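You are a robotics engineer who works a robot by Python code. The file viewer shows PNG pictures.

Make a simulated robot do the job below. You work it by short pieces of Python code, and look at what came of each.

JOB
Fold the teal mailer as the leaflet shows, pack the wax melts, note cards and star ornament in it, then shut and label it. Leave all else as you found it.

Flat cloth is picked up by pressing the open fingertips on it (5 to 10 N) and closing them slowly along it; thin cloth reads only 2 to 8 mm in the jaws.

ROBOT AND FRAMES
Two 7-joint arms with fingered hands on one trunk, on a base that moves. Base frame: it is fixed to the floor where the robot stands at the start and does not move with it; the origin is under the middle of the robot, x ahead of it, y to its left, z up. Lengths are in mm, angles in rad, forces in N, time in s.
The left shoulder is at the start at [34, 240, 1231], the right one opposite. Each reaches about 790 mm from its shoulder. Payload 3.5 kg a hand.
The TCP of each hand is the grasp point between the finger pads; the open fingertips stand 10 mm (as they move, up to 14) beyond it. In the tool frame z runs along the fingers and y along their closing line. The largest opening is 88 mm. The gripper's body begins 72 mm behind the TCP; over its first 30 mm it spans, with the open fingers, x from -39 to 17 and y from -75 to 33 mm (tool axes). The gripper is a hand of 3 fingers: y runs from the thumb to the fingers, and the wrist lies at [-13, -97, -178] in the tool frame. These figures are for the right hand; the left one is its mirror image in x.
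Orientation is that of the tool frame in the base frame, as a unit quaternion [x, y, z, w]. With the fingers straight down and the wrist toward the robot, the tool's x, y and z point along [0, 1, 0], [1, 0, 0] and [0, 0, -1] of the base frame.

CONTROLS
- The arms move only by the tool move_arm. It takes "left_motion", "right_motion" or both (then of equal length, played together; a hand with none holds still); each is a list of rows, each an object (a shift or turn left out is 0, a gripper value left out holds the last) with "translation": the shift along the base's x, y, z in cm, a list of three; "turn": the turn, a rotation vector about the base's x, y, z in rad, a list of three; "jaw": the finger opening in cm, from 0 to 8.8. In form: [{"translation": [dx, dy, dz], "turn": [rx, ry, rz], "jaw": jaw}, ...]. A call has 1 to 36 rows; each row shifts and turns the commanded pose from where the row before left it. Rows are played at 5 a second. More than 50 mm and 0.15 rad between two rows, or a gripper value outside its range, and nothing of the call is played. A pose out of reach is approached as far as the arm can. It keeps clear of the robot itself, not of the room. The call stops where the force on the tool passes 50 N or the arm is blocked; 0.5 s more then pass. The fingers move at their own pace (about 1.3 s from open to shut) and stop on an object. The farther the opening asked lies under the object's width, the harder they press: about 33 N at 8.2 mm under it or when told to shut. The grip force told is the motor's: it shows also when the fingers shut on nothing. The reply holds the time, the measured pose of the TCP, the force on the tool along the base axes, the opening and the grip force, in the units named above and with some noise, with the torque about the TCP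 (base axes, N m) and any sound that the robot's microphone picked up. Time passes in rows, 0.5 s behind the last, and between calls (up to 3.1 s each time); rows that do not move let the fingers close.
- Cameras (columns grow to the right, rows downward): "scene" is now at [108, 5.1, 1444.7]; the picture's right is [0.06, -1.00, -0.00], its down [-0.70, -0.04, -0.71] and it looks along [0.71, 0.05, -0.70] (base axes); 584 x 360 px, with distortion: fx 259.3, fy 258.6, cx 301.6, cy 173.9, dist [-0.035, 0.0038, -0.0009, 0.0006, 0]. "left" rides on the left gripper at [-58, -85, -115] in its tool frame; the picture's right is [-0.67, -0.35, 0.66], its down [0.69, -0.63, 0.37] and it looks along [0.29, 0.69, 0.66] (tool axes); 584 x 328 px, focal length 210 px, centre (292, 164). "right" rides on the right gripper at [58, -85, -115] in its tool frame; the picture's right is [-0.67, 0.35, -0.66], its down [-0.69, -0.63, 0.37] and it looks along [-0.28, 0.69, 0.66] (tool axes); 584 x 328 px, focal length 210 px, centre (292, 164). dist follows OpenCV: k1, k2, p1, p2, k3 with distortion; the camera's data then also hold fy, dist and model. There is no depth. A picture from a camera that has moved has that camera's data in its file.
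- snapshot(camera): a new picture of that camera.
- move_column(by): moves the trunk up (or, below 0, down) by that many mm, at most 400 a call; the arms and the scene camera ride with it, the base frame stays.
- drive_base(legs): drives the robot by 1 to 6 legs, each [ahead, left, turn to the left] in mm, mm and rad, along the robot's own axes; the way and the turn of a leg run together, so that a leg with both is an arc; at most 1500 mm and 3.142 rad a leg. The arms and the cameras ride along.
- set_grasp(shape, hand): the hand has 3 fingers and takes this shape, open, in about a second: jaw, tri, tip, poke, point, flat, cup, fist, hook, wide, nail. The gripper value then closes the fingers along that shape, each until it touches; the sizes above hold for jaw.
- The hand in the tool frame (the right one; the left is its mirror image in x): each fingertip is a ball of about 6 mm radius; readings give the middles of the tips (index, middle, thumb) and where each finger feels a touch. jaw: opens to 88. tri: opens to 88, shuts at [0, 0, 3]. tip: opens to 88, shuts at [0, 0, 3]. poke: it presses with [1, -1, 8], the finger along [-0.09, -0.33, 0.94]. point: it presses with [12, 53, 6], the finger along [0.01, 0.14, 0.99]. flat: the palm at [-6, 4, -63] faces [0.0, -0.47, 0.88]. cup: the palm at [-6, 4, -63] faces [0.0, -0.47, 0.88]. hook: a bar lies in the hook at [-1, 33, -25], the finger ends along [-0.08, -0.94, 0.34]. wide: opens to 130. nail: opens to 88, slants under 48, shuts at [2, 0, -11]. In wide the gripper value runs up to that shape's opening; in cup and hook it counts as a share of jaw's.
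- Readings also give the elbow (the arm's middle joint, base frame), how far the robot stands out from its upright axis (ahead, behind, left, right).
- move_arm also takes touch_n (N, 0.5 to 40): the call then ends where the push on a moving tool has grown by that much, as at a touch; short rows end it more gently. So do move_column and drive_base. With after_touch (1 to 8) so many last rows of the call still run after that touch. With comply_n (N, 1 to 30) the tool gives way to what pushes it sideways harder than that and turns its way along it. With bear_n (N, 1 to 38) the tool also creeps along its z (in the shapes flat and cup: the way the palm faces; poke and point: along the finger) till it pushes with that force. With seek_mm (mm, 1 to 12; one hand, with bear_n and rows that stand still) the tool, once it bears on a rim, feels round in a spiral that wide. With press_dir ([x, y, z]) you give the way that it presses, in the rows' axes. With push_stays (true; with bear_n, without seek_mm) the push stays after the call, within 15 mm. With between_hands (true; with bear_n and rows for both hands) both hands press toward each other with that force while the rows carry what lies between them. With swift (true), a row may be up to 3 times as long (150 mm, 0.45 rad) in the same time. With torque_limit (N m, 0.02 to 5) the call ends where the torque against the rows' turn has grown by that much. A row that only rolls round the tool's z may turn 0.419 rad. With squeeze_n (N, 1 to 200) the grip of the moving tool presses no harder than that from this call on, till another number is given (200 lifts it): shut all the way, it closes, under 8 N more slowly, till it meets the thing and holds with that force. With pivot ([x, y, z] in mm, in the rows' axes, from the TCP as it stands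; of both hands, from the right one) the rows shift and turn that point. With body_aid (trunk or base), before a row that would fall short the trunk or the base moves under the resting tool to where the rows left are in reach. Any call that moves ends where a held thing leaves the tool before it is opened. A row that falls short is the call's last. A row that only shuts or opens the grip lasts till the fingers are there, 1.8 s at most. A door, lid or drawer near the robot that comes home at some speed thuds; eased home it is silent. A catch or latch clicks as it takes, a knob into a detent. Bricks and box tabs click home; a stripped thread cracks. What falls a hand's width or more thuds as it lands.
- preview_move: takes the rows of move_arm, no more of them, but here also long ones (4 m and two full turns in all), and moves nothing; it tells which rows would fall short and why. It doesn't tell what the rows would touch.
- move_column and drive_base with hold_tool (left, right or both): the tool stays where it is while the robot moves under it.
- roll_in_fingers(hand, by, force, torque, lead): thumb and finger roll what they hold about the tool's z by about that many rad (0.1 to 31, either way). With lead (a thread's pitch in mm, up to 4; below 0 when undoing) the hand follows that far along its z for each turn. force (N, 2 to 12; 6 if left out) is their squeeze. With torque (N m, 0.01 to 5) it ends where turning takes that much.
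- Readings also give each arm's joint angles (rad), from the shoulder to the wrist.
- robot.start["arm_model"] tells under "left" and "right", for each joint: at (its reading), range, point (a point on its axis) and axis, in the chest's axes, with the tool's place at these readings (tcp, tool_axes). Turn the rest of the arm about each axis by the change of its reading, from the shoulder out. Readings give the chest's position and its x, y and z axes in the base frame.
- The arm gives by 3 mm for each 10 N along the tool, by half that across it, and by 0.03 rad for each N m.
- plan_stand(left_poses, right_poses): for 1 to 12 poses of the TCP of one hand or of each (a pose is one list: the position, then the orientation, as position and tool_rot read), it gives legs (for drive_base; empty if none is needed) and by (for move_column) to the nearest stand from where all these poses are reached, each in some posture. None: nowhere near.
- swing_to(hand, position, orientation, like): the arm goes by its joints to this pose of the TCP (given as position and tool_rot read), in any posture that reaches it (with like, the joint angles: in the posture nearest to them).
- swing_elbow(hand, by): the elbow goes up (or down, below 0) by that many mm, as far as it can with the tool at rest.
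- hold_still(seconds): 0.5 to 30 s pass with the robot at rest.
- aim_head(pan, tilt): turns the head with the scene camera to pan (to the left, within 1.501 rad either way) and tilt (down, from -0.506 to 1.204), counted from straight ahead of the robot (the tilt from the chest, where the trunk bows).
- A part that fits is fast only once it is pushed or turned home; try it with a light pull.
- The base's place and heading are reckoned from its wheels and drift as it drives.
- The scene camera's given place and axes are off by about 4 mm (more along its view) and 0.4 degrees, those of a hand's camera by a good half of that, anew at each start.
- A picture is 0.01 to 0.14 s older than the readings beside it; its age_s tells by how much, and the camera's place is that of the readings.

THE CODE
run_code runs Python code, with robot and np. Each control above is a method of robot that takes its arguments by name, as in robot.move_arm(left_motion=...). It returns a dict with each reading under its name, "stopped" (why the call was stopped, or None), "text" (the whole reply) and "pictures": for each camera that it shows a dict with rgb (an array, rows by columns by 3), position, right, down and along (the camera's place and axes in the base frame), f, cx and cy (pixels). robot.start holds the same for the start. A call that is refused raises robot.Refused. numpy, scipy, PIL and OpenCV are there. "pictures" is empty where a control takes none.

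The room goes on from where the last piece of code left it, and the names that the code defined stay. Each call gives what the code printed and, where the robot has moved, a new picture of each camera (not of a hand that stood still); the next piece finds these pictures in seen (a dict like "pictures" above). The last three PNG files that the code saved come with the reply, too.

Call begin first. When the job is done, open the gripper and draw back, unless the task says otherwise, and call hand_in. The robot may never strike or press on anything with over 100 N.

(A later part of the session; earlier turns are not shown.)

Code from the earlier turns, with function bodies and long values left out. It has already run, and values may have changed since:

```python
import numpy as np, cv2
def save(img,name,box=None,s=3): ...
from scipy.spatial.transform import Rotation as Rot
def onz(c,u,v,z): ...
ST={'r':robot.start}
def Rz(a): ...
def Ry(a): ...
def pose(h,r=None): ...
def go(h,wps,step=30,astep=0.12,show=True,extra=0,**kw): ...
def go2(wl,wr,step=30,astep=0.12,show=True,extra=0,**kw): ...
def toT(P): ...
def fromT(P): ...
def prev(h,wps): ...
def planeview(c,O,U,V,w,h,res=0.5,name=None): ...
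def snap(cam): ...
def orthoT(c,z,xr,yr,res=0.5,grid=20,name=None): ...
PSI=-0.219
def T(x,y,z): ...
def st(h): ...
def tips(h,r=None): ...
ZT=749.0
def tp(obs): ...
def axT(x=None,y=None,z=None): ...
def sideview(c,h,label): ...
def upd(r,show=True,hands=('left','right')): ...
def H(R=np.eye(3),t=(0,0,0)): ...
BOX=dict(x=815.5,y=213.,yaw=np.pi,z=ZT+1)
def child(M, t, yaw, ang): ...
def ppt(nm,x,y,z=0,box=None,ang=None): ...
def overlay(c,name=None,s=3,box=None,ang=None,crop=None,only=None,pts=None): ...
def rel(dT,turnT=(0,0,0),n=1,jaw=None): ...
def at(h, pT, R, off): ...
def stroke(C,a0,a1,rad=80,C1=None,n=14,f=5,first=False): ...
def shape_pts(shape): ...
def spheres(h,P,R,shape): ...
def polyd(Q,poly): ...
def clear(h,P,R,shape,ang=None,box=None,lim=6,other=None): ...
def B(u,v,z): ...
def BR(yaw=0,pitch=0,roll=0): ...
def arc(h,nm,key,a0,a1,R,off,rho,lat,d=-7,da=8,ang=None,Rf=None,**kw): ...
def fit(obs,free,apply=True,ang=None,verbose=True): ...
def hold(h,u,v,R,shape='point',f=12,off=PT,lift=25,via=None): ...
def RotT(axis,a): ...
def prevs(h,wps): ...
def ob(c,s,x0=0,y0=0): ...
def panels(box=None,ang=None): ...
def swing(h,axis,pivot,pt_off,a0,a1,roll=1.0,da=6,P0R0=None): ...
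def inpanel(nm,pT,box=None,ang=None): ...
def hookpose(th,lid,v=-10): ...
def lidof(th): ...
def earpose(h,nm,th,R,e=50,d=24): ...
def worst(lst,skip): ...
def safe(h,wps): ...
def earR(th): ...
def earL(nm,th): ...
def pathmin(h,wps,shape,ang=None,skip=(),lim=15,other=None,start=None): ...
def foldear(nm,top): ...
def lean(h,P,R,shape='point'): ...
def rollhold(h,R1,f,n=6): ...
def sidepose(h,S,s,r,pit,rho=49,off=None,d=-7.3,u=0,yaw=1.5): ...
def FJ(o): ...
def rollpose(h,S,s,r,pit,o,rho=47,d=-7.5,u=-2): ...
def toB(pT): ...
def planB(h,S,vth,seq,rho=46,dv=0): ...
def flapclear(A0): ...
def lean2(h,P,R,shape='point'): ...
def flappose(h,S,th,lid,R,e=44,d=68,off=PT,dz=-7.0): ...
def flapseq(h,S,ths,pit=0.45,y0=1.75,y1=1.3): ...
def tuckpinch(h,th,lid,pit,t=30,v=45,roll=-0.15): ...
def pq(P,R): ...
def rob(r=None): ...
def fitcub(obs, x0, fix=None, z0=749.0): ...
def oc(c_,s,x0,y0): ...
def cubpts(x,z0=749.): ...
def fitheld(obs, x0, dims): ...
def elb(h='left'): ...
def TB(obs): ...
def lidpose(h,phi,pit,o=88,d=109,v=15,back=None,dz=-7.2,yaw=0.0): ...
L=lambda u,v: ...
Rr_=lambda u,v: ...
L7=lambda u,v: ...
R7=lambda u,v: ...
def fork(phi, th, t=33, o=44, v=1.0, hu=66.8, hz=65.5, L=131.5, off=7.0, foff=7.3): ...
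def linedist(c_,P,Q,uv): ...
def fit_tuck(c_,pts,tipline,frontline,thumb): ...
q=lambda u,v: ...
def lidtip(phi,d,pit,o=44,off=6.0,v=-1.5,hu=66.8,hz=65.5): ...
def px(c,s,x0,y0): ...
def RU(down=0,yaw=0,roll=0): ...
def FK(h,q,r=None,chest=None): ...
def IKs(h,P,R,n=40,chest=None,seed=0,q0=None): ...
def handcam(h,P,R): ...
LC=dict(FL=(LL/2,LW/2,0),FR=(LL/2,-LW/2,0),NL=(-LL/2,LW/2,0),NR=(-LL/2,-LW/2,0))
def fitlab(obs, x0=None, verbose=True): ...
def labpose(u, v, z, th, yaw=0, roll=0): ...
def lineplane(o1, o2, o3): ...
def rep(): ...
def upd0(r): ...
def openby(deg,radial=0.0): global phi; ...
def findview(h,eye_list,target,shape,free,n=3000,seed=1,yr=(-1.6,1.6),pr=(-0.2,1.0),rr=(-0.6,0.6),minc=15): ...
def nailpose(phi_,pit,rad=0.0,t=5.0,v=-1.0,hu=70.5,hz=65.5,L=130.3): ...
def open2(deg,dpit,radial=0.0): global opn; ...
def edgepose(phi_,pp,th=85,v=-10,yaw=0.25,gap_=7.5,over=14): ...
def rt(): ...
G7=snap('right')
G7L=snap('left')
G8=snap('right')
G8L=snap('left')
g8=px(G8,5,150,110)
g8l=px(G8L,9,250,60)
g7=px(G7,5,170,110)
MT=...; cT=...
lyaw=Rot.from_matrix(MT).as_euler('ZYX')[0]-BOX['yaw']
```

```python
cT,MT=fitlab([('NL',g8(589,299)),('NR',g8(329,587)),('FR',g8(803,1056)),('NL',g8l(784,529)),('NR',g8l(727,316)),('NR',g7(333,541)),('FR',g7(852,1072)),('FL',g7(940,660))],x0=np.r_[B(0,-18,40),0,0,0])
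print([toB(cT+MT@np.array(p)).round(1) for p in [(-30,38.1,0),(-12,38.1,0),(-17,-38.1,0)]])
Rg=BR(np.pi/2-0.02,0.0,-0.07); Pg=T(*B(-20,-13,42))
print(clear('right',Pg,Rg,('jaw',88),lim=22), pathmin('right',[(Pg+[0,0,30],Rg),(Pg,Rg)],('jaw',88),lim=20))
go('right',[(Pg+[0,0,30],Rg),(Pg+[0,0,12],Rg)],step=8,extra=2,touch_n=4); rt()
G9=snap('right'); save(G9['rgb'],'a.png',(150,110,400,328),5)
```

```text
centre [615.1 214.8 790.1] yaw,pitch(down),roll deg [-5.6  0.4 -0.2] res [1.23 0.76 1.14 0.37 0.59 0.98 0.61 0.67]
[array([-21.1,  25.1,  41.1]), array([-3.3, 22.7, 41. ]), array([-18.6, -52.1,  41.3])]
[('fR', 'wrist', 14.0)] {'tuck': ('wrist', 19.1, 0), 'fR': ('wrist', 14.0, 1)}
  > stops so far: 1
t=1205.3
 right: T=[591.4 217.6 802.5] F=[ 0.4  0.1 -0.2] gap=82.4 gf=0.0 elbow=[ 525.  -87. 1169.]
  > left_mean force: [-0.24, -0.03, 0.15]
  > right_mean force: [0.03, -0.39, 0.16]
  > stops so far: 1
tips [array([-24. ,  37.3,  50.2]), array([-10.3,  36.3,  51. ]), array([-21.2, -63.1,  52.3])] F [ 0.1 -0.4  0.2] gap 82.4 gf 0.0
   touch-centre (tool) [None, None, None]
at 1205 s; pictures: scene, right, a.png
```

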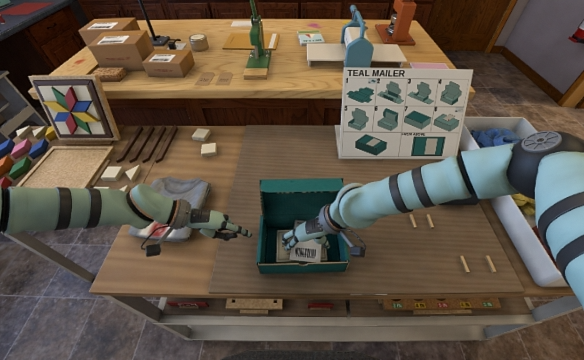

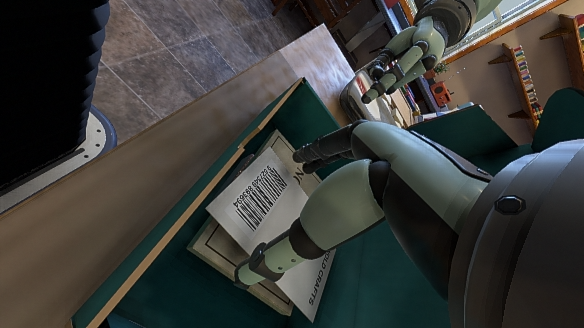

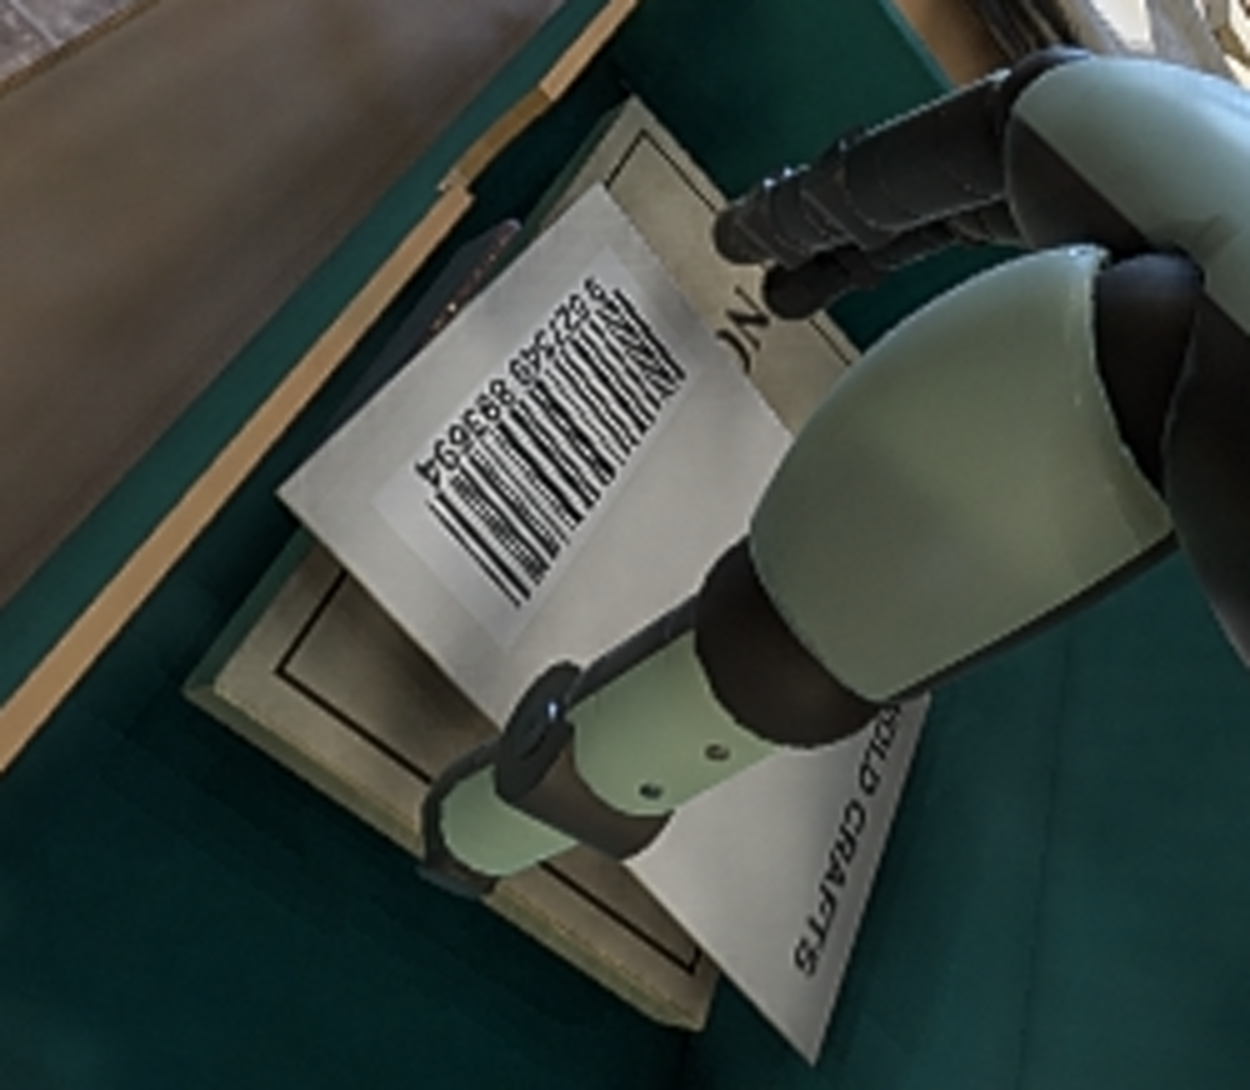

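```python
upd0(robot.move_arm(right_motion=rel((1,0,-10),turnT=(0.012,0,-0.04),n=5)+[{}]*3,touch_n=4)); rt()
upd0(robot.move_arm(right_motion=[{'jaw':8.3}]+[{}]*4)); rt()
for k in range(6):
    r=upd0(robot.move_arm(right_motion=rel((0,0,-0.8))+[{}]*3,touch_n=5)); rt()
    if r.get('right_touch') or r['stopped']: break
upd0(robot.move_arm(right_motion=[{'jaw':6.8}]+[{}]*12,squeeze_n=3)); rt()
G10=snap('right'); G10L=snap('left'); save(G10['rgb'],'a.png',(150,110,400,328),5); save(G10L['rgb'],'b.png',(250,60,380,180),9)
```

```text
tips [array([-22.3,  36.2,  40.6]), array([-8.7, 34.9, 41.4]), array([-22.6, -64.3,  41.1])] F [-0.2 -0.  -0.1] gap 82.4 gf 0.0
   touch-centre (tool) [None, None, None]
tips [array([-22.1,  34.4,  40.7]), array([-8.7, 33.3, 41.4]), array([-22.5, -61.7,  41. ])] F [-0.1  0.   0.1] gap 81.6 gf 0.0
   touch-centre (tool) [None, None, None]
tips [array([-21.7,  35.2,  40.9]), array([-8.2, 34.1, 41.6]), array([-22.1, -61. ,  41.2])] F [0.1 0.3 0.4] gap 81.6 gf 0.0
   touch-centre (tool) [None, None, None]
tips [array([-20.7,  35.4,  40.5]), array([-7.2, 34.2, 41.2]), array([-21.1, -60.8,  40.8])] F [ 0.1  0.2 -0.2] gap 81.6 gf 0.1
   touch-centre (tool) [None, None, None]
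tips [array([-20. ,  34.6,  39.1]), array([-6.6, 33.4, 39.8]), array([-20.4, -61.6,  39.4])] F [ 0.1  0.1 -0.1] gap 81.6 gf 0.1
   touch-centre (tool) [None, None, None]
tips [array([-20.1,  35.6,  39.1]), array([-6.7, 34.4, 39.8]), array([-20.5, -60.6,  39.4])] F [0.2 0.1 0.1] gap 81.6 gf 0.0
   touch-centre (tool) [None, None, None]
tips [array([-21.5,  36.2,  39.4]), array([-8. , 35.1, 40.1]), array([-21.8, -59.9,  39.7])] F [-0.3  0.2 -0.1] gap 81.6 gf 0.2
   touch-centre (tool) [None, None, None]
tips [array([-20.9,  35.9,  37.5]), array([-7.4, 34.8, 38.2]), array([-21.3, -60.2,  38. ])] F [0.  0.1 0.5] gap 81.5 gf 0.1
   touch-centre (tool) [None, None, array([-0.4, -0.1,  6.4])]
tips [array([-20.9,  28.5,  37. ]), array([-7.2, 27.8, 39.2]), array([-20.8, -56.1,  38. ])] F [ 0.1 -0.1  1.5] gap 69.0 gf 3.3
   touch-centre (tool) [array([ 0.9, -2.9, -5.7]), array([ 2. , -1.3,  2.1]), array([ 1. ,  1.8, -0.1])]
at 1217 s; pictures: scene, right, a.png, b.png
```

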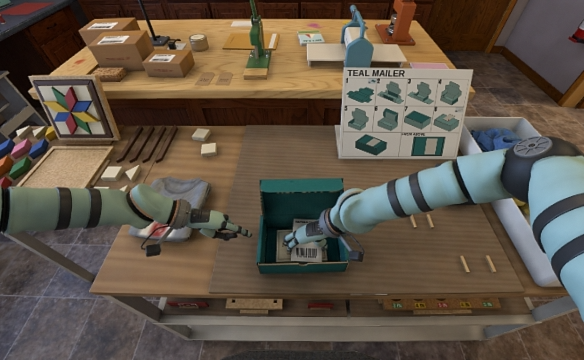

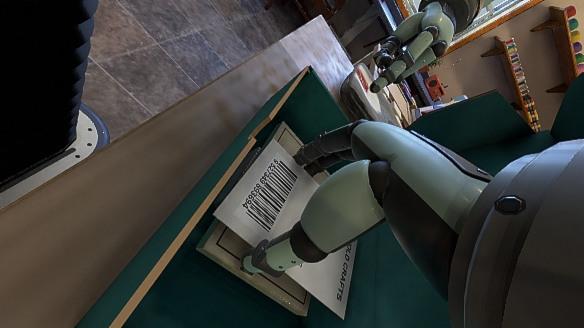

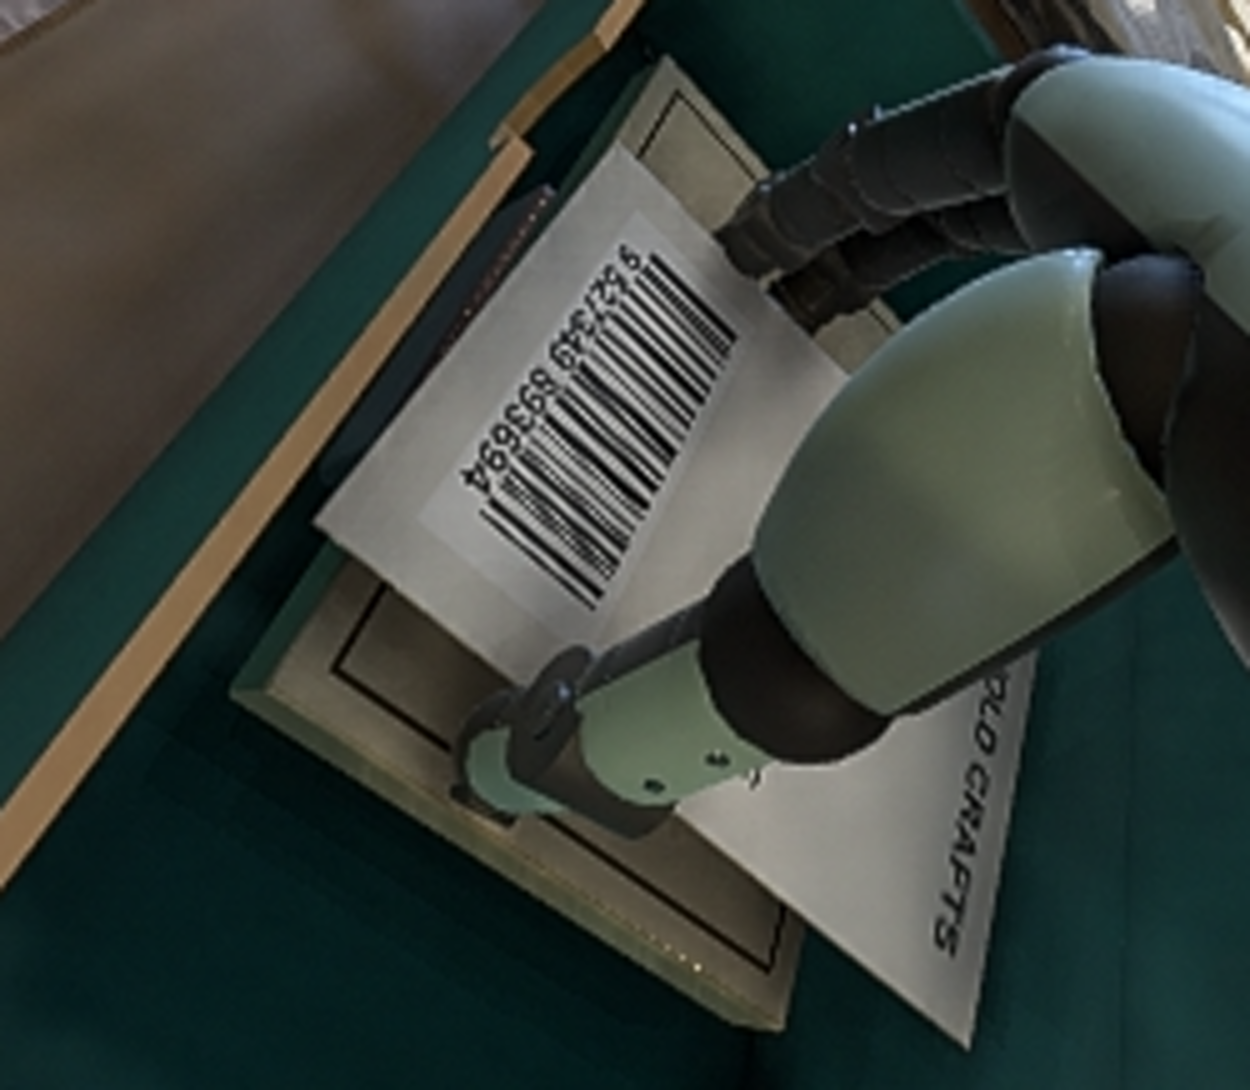

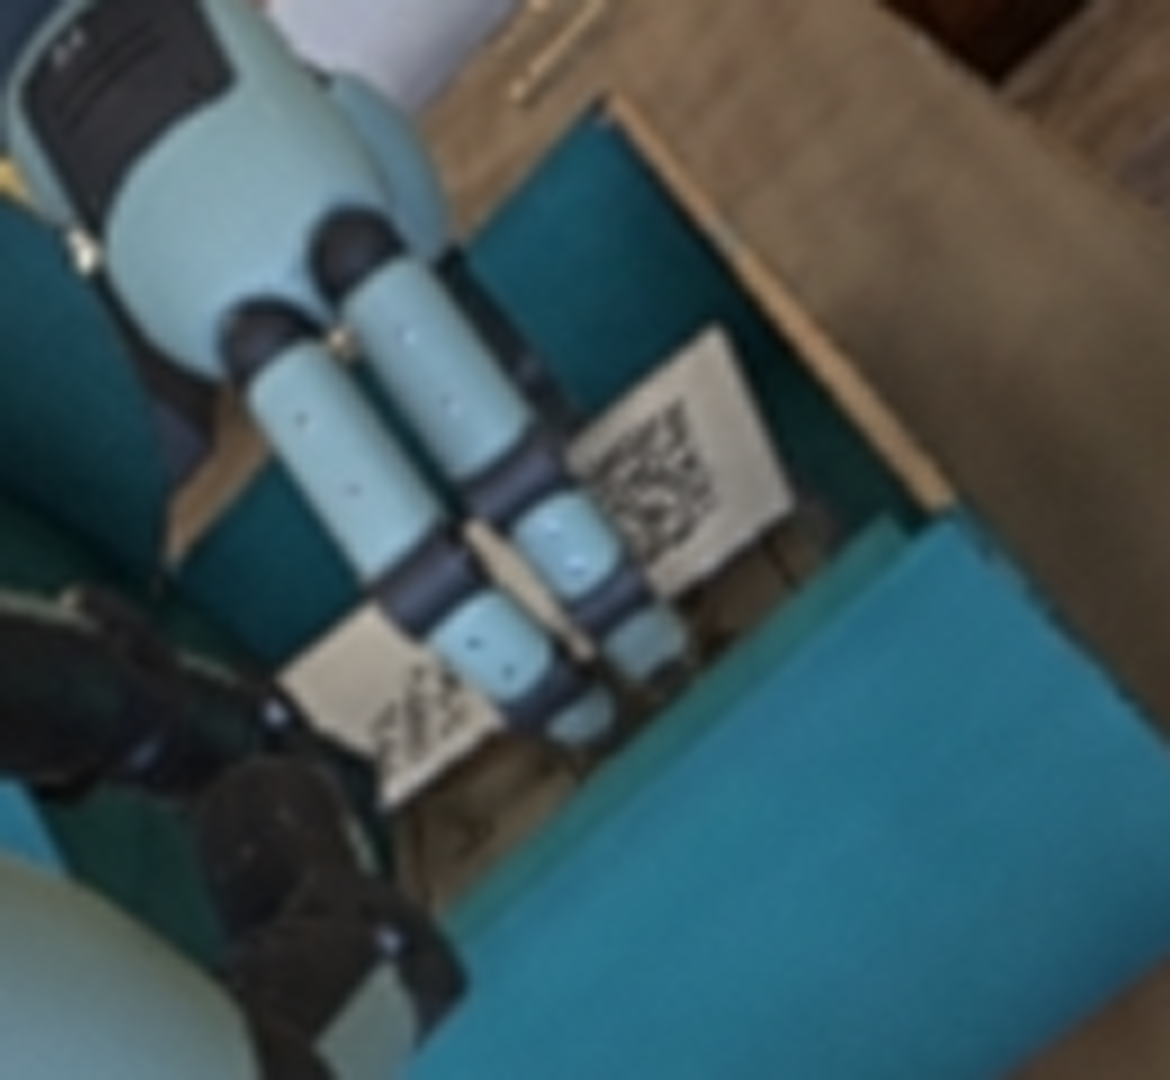

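```python
upd0(robot.move_arm(right_motion=rel((0,0,4),n=4)+[{}]*3)); rt(); print(ST['r']['stopped'])
upd0(robot.move_arm(right_motion=rel((0,0,11),n=6)+[{}]*6)); rt(); print(ST['r']['stopped'])
G11=snap('right'); G11L=snap('left'); save(G11['rgb'],'a.png',(150,110,420,328),5); save(G11L['rgb'],'b.png',(250,60,380,180),9)
```

```text
tips [array([-21.6,  28.2,  41.1]), array([-8. , 27.4, 43.2]), array([-21.1, -55.6,  42.3])] F [-0.1  0.   0.3] gap 68.5 gf 2.8
   touch-centre (tool) [array([ 1.5, -3.2, -6.3]), array([-0.1, -3. , -6. ]), array([ 0.9,  4.5, -1.5])]
None
tips [array([-21.3,  28.2,  51. ]), array([-7.7, 27.4, 53.1]), array([-20.8, -55.6,  52.2])] F [-0.  -0.2 -0.1] gap 68.5 gf 2.0
   touch-centre (tool) [array([ 1.2, -3.3, -5.8]), array([ 0.4, -3. , -5.9]), array([ 0.2,  5. , -2.8])]
None
at 1221 s; pictures: scene, right, a.png, b.png
```

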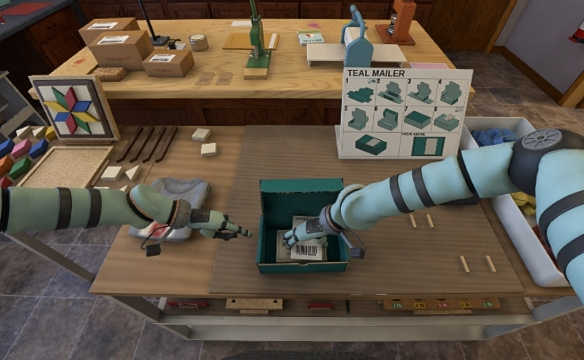

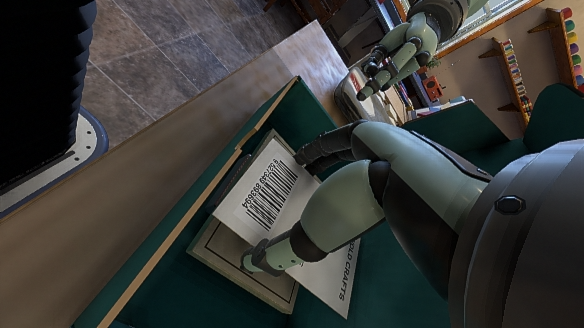

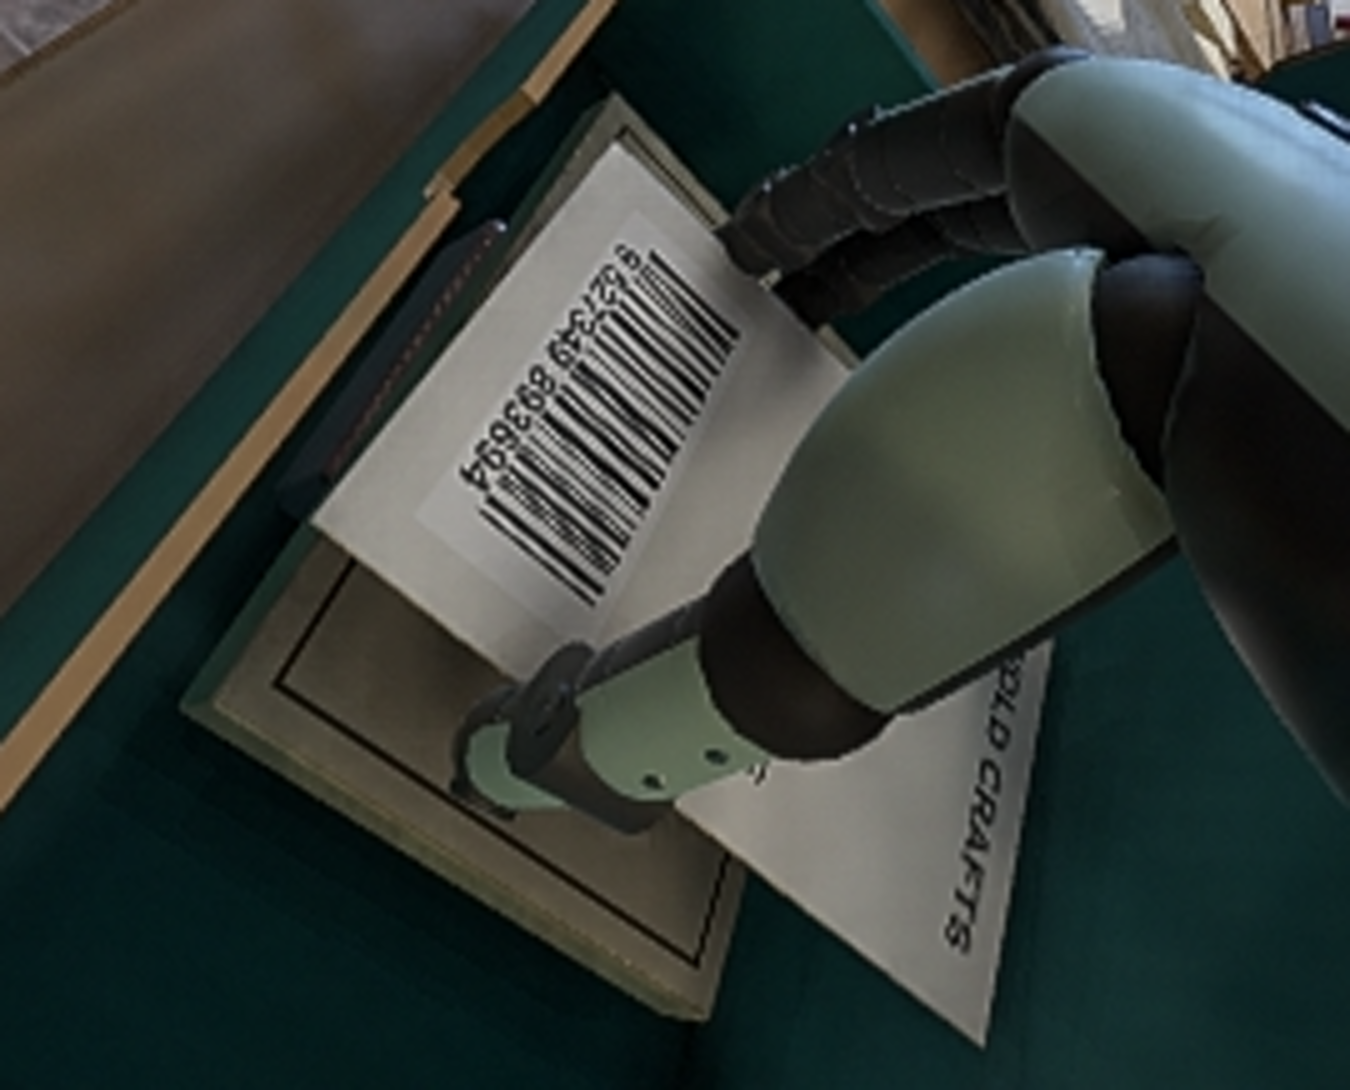

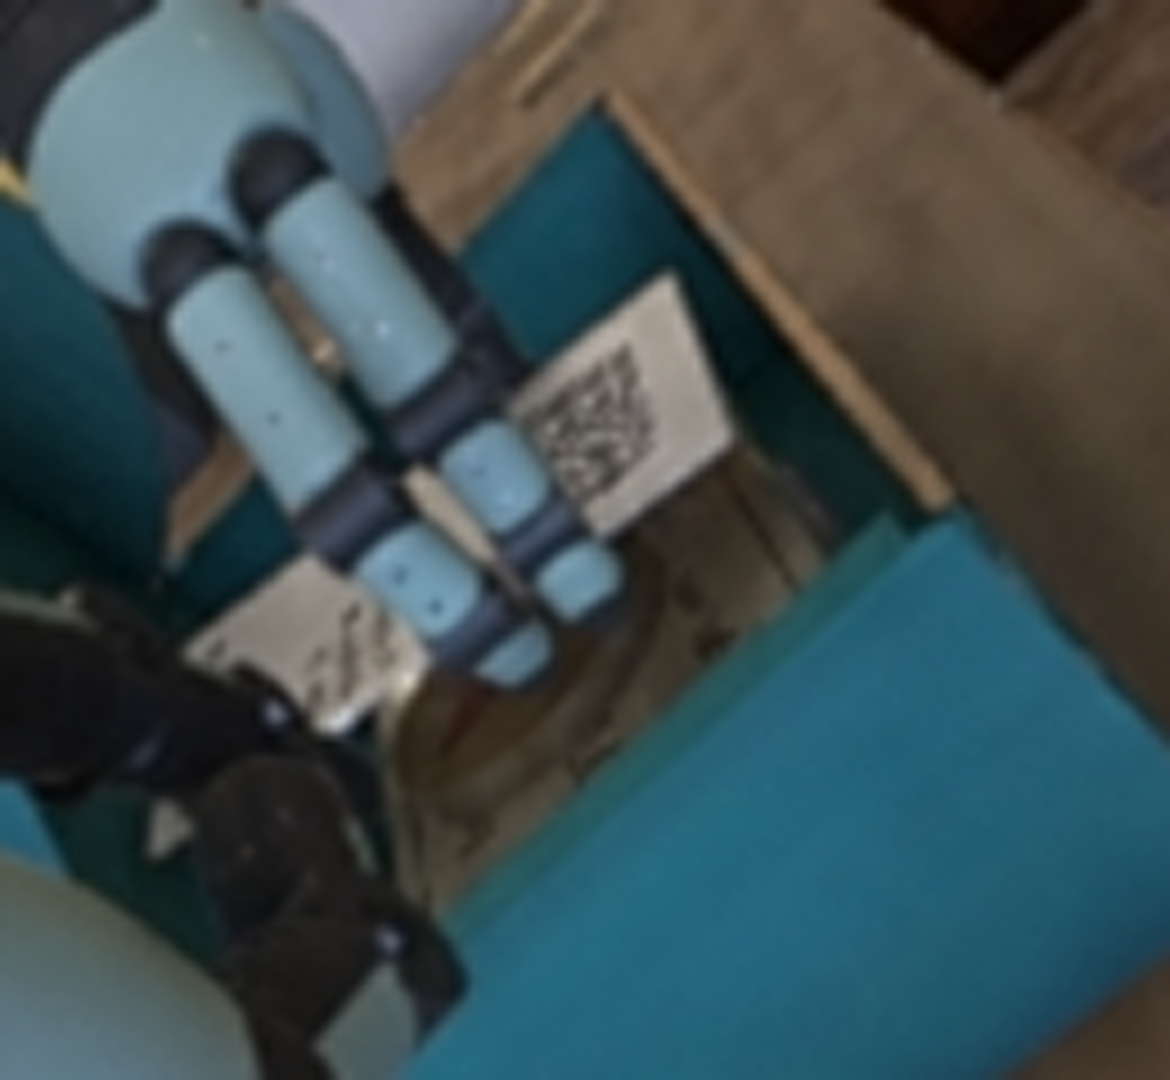

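```python
upd0(robot.move_arm(right_motion=[{'jaw':5.5}]+[{}]*4,squeeze_n=3.5)); rt()
PR,RR=pose('right')
w=[(PR+fromT((-2,0,28)),RR),(PR+fromT((-45,0,60)),RR)]
print(pathmin('right',w,('jaw',70),lim=20)); safe('right',w)
go('right',w,step=7,extra=3); rt(); print(ST['r']['stopped'])
G12=snap('right'); G12L=snap('left'); G12S=snap('scene'); save(G12['rgb'],'a.png',(150,110,420,328),5); save(G12L['rgb'],'b.png',(200,0,400,200),5); save(G12S['rgb'],'c.png',(250,200,360,285),10)
```

```text
tips [array([-21.3,  28.2,  51.1]), array([-7.7, 27.4, 53.2]), array([-20.8, -55.6,  52.3])] F [ 0.1 -0.  -0.1] gap 69.7 gf 3.2
   touch-centre (tool) [array([ 0.2, -2.8, -5.1]), array([ 0.9, -4. , -5.1]), array([ 0.9,  3.8, -2.3])]
{}
  > stops so far: 1
t=1225.5
 right: T=[547.9 218.  862.6] F=[-0.1  0.2  0.2] gap=68.3 gf=3.3 elbow=[ 516. -119. 1199.]
  > left_mean force: [-0.08, -0.06, -0.34]
  > right_mean force: [-0.21, 0.19, 0.11]
  > right_touch: [[4.8, 37.7, -0.9], -, [-0.6, -38.4, -1.0]]
  > stops so far: 1
tips [array([-65.7,  30.5, 110.3]), array([-52. ,  29.8, 112.4]), array([-64.9, -53. , 110.7])] F [-0.2  0.1  0.1] gap 68.3 gf 3.3
   touch-centre (tool) [array([ 0.2, -3.5, -4.6]), None, array([ 0.2,  3.8, -3.3])]
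None
at 1226 s; pictures: scene, right, a.png, b.png, c.png
```

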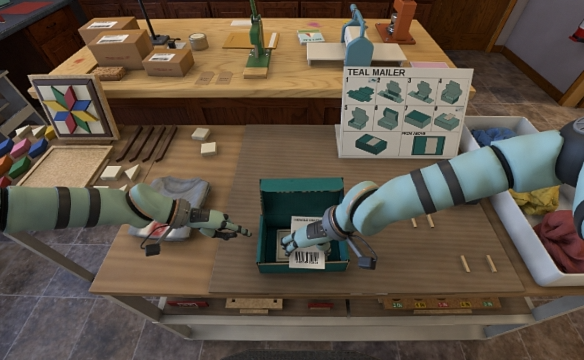

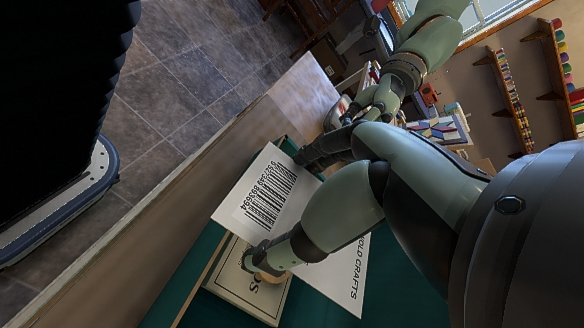

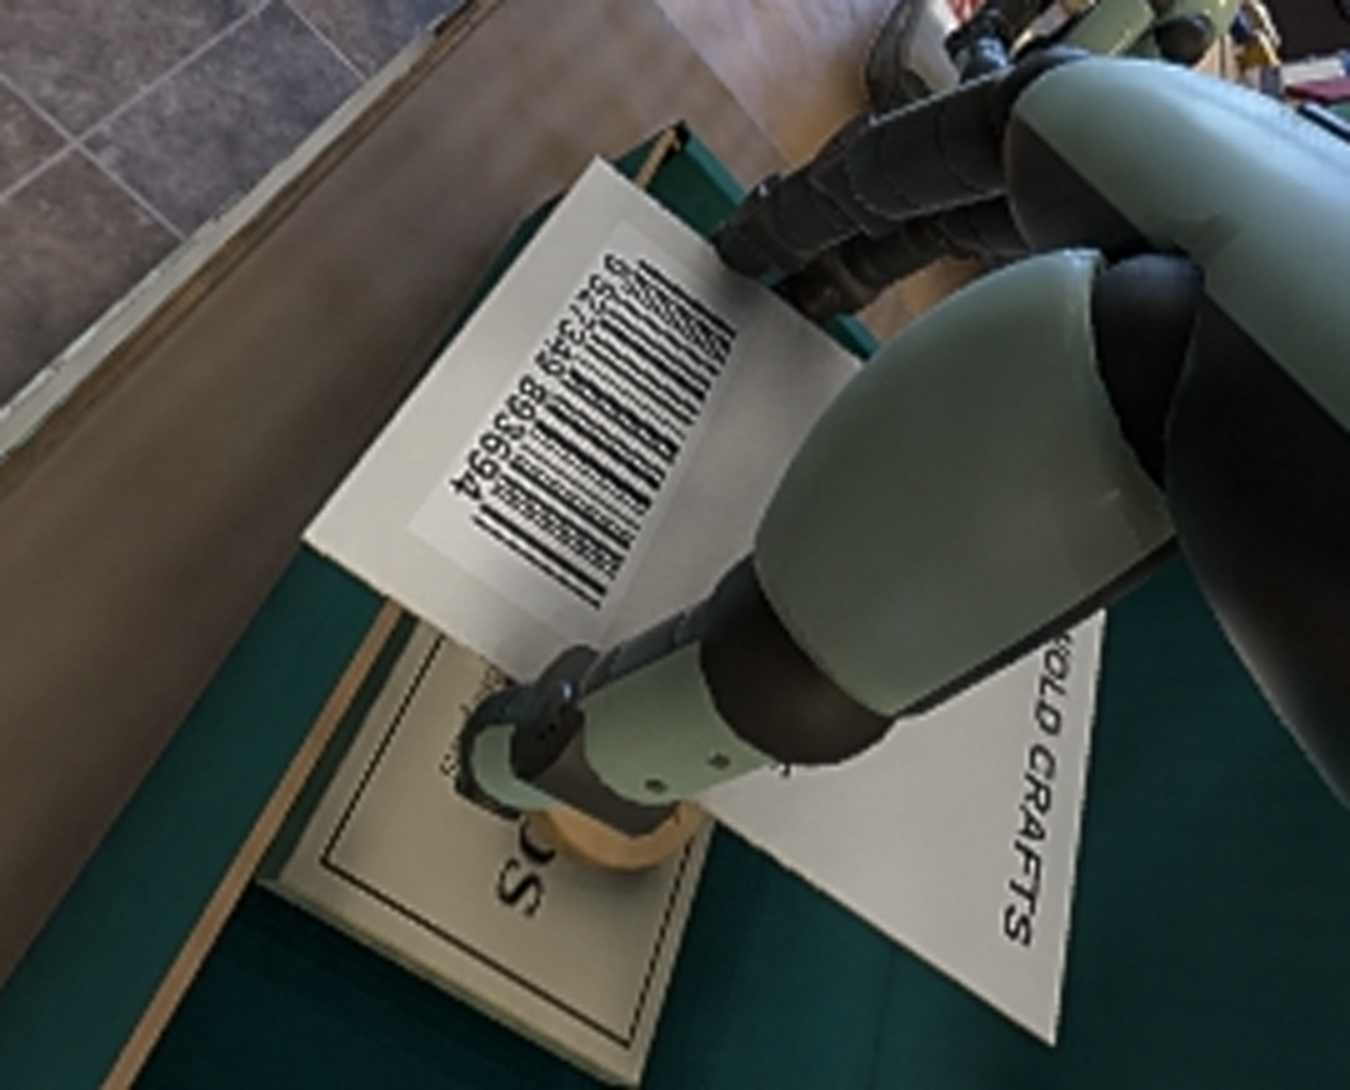

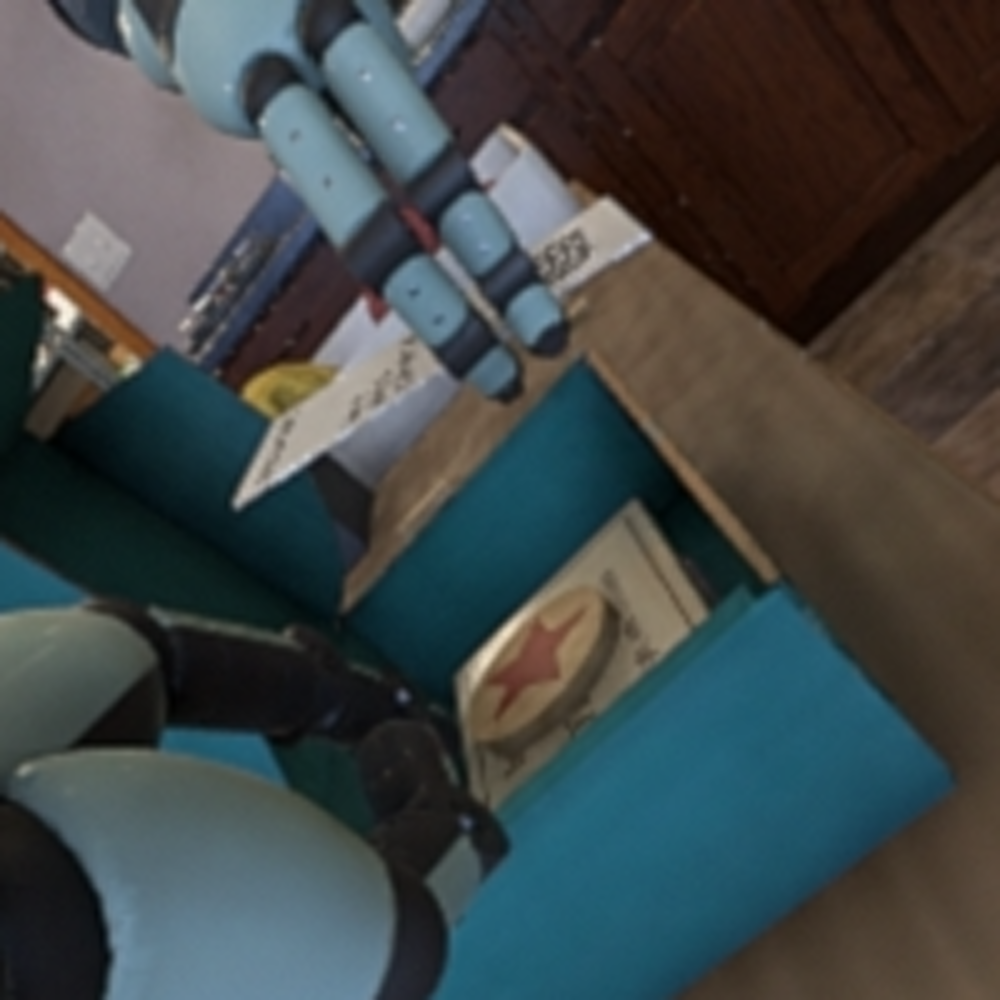

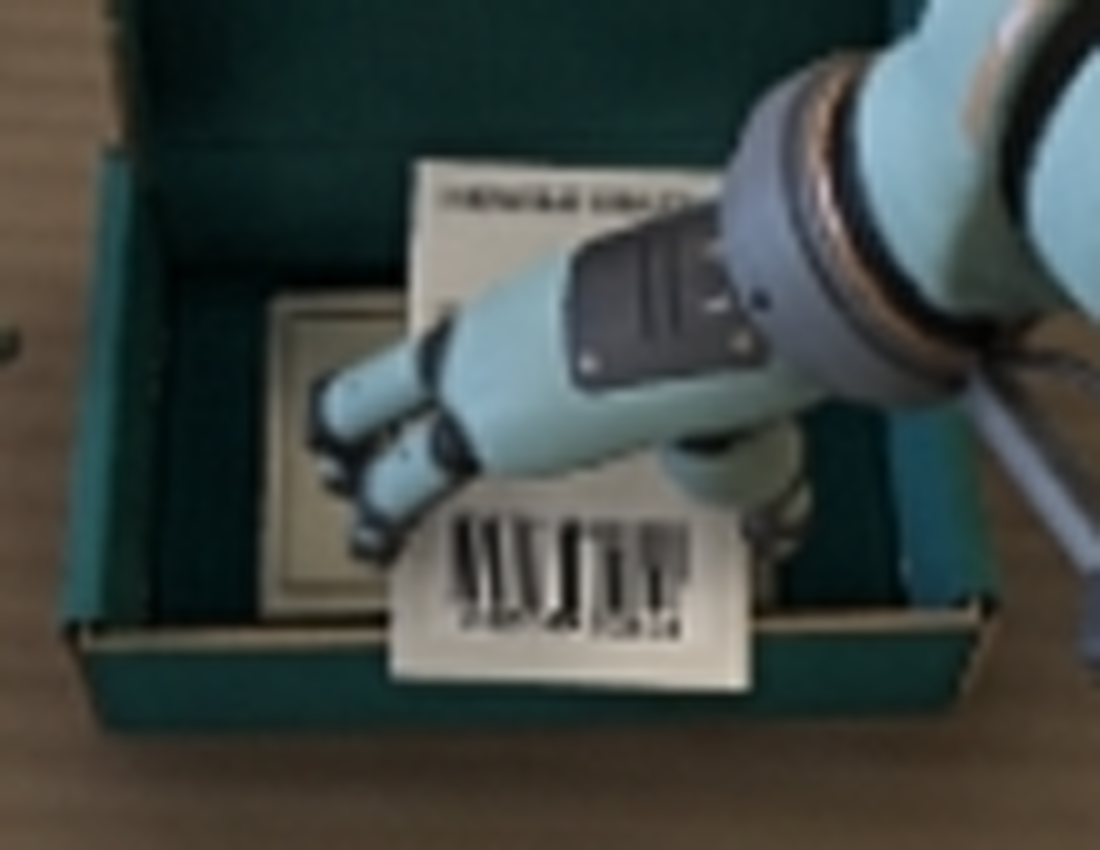

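```python
import inspect, linecache
G13=snap('right'); G13L=snap('left'); S13=snap('scene')
save(G13['rgb'],'o.png',(150,110,400,328),5); save(G13L['rgb'],'o1.png',(200,0,400,140),5); save(S13['rgb'],'o2.png',None,2)
r=upd(robot.hold_still(seconds=0.5),True); rt()
```

```text
t=1226.0
 left: T=[599.5 408.7 832.1] F=[-0.4  0.3  0.3] gap=0.0 gf=0.0 elbow=[ 428.  696. 1165.]
 right: T=[547.9 218.1 862.7] F=[-0.1  0.3  1.1] gap=68.3 gf=3.6 elbow=[ 516. -119. 1199.]
  > left_mean force: [0.25, 0.45, -0.11]
  > right_mean force: [-0.06, 0.02, -0.25]
  > right_touch: [[4.8, 38.1, -1.0], -, [1.1, -38.3, -0.7]]
  > stops so far: 1
tips [array([-65.7,  30.6, 110.4]), array([-52. ,  29.9, 112.5]), array([-64.9, -52.9, 110.8])] F [-0.1  0.  -0.2] gap 68.3 gf 3.6
   touch-centre (tool) [array([ 0.2, -3.1, -4.7]), None, array([ 1.9,  3.9, -3. ])]
at 1226 s; pictures: scene, o.png, o1.png, o2.png
```

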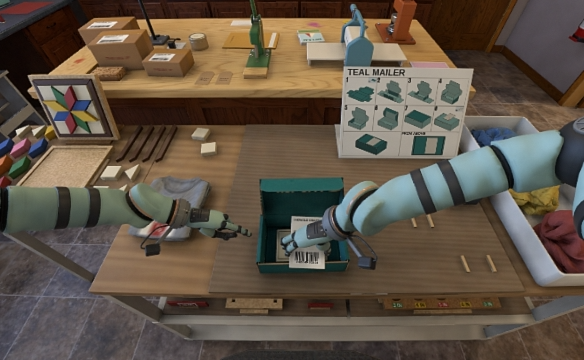

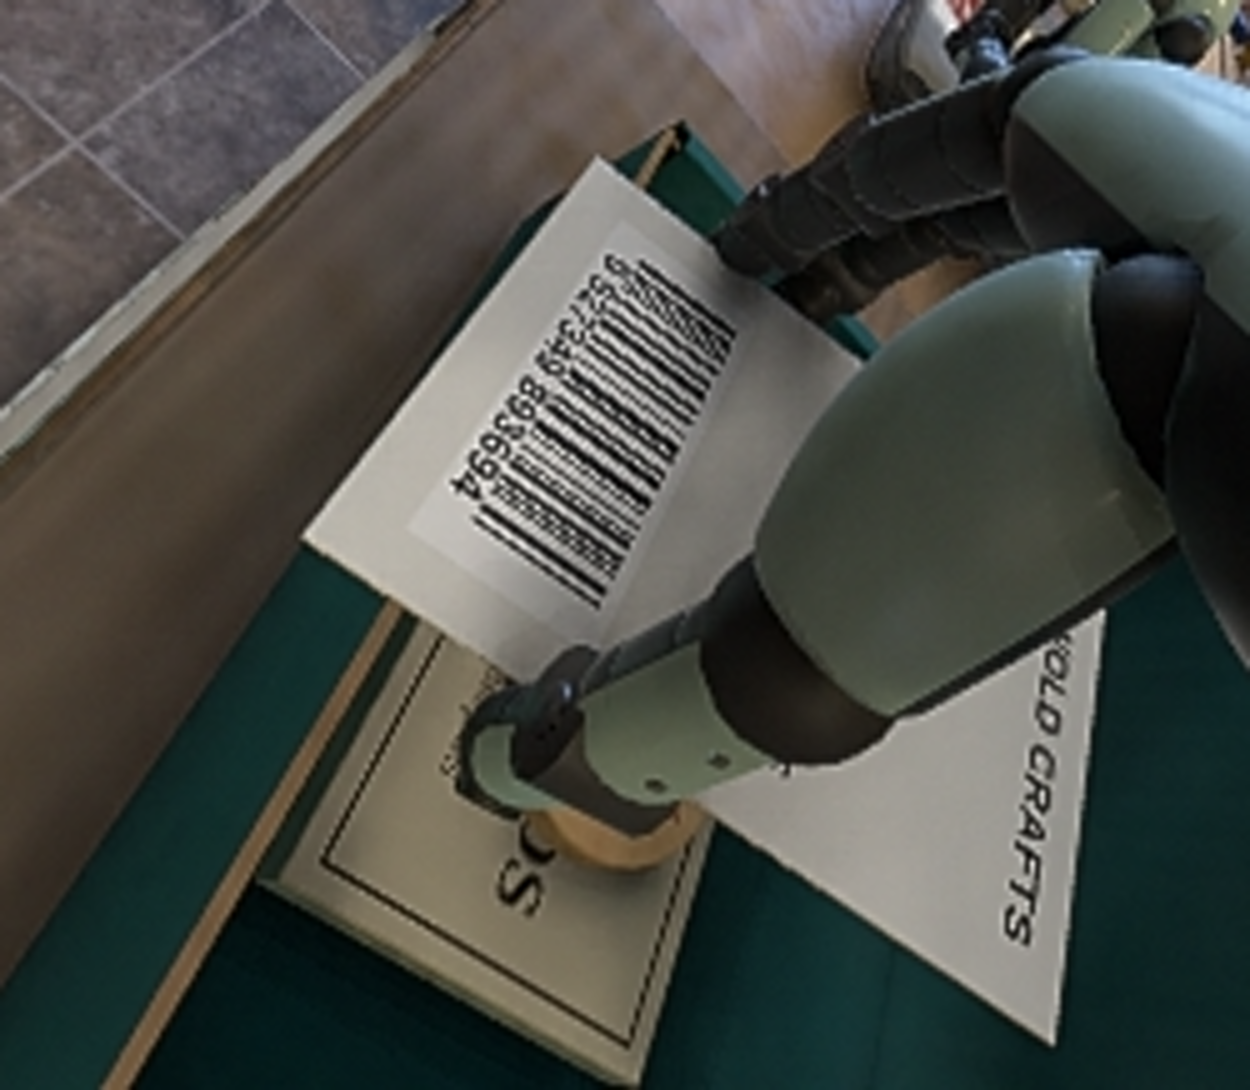

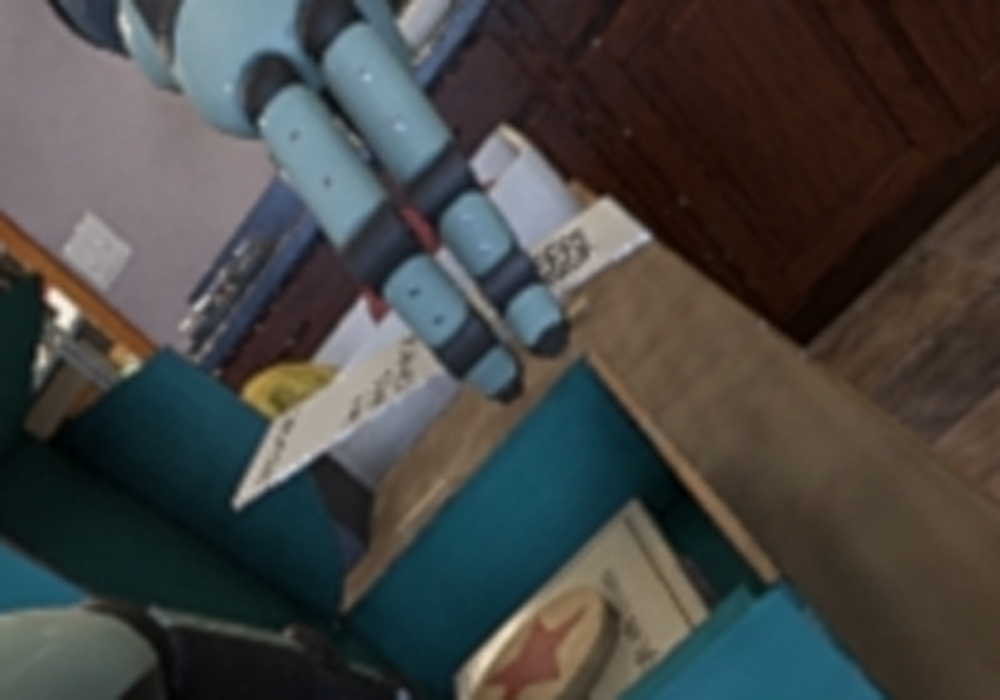

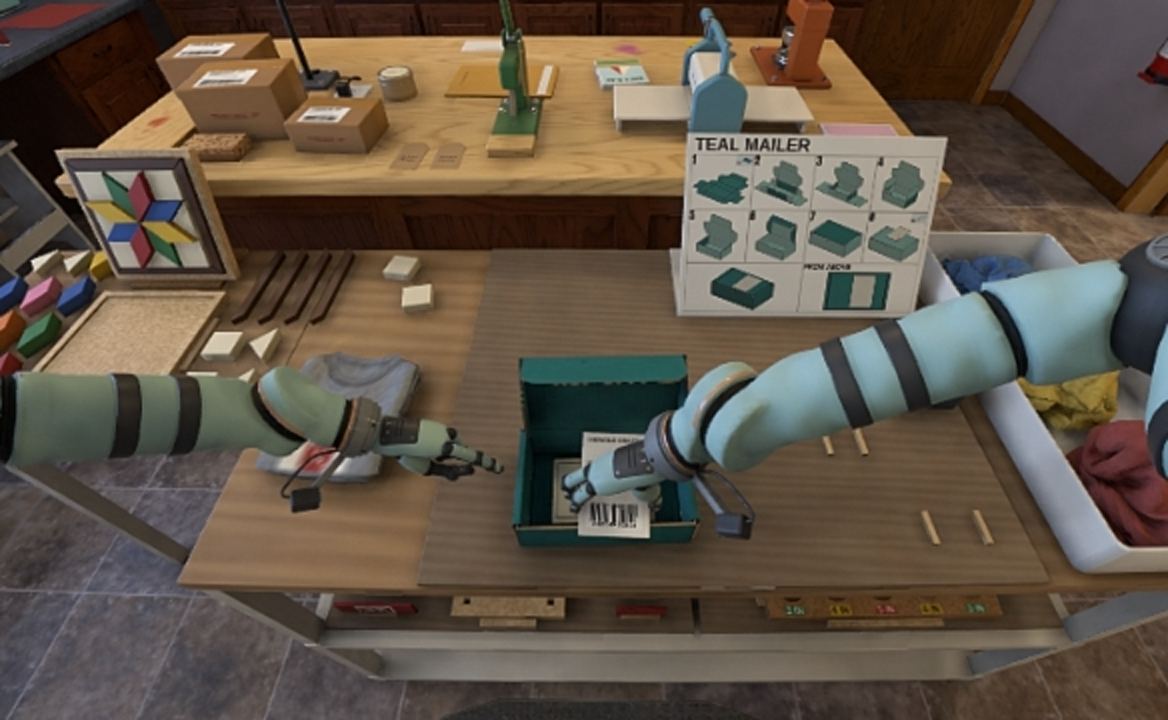

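```python
g=px(G13,5,150,110); gl=px(G13L,5,200,0)
P,R=pose('right')
cT,MT=fitlab([('NL',g(598,155)),('NR',g(303,537)),('FR',g(1054,1046)),('NL',gl(657,238)),('NR',gl(607,197)),('FL',gl(235,510))],x0=np.r_[toT(P)+[20,0,0],0,0,0])
Lc=R.T@(fromT(cT)-P); LM=R.T@Rz(PSI)@MT
print(Lc.round(1)); print(LM.round(2))
for k,v in LC.items(): print(k,(cT+MT@np.array(v)).round(1),toB(cT+MT@np.array(v)).round(1))
print(tips('right').round(1))
print(Rot.from_matrix(Rz(-PSI)@R).as_matrix().round(2))
```

```text
centre [567.6 215.6 872.3] yaw,pitch(down),roll deg [ -1.6 -15.2   1.3] res [0.76 0.24 0.26 0.81 0.91 0.78]
[-20.4  -2.1  -8.2]
[[-0.98 -0.01  0.19]
 [-0.01  1.   -0.  ]
 [-0.19 -0.   -0.98]]
FL [623.5 252.1 888.1] [ 13.3  20.2 139.1]
FR [621.9 176.  886.5] [  8.7 -55.8 137.5]
NL [513.3 255.2 858. ] [-96.7  27.6 109. ]
NR [511.6 179.  856.4] [-101.3  -48.5  107.4]
[[544.2 259.5 859.4]
 [557.9 259.2 861.5]
 [548.2 176.  859.8]]
[[-1.    0.02  0.07]
 [ 0.02  1.    0.02]
 [-0.07  0.02 -1.  ]]
at 1226 s; pictures: none, as the robot has not moved
```

```python
P,R=pose('right'); Rcar=R.copy()
def yawR(deg,lev=0):
    # carry orientation: label direction turned by deg from the present one, far end lowered by lev deg
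    return Rz(PSI)@Rz(np.radians(deg))@Ry(np.radians(lev))@Rz(-PSI)@Rcar
W=[(T(528,218,878),yawR(0,3)),(T(535,80,885),yawR(-18,5)),(T(650,-50,890),yawR(-55,6))]
print(pathmin('right',W,('jaw',76),lim=30)); safe('right',W)
for cand in [(T(779,-198,830),yawR(-58,14)),(T(779,-198,830),yawR(-58,5)),(T(762,-199,830),yawR(-43,5)),(T(762,-199,830),yawR(-43,14)),(T(805,-203,834),yawR(-88,14))]:
    print(prevs('right',W+[cand])[:300])
```

```text
{}
every row is in reach
every row is in reach
every row is in reach
right hand would fall short: row 4 (row 4: the arm is stretched; short by 11.0 mm and 0.017 rad; the last pose is in reach with the trunk moved by -100.0 mm; with body_aid the robot looks for a place from which the rows are in reach)
every row is in reach
at 1226 s; pictures: scene
```

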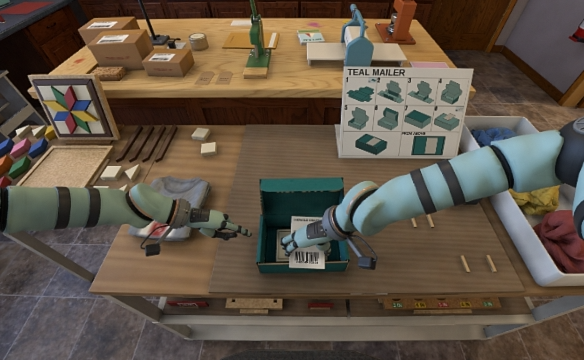

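```python
r=go('right',W,step=14,astep=0.06,extra=1); rt()
G14=snap('right'); S14=snap('scene'); save(G14['rgb'],'o.png',None,2); save(S14['rgb'],'o1.png',(380,140,540,290),7)
```

```text
> stops so far: 1
t=1232.1
 right: T=[649.1 -49.6 890. ] F=[0.3 0.6 0.7] gap=70.8 gf=3.6 elbow=[ 391. -263. 1236.]
  > right_touch: [[4.7, 36.8, -1.2], -, [-0.1, -38.2, -1.3]]
  > stops so far: 1
tips [array([  59.9, -256.6,  137.9]), array([  66.3, -268.7,  138.4]), array([  -9.5, -305. ,  138.1])] F [0.3 0.6 0.7] gap 70.8 gf 3.6
   touch-centre (tool) [array([ 0.1, -4.4, -4.9]), None, array([ 0.2,  5. , -3.7])]
at 1232 s; pictures: scene, right, o.png, o1.png
```

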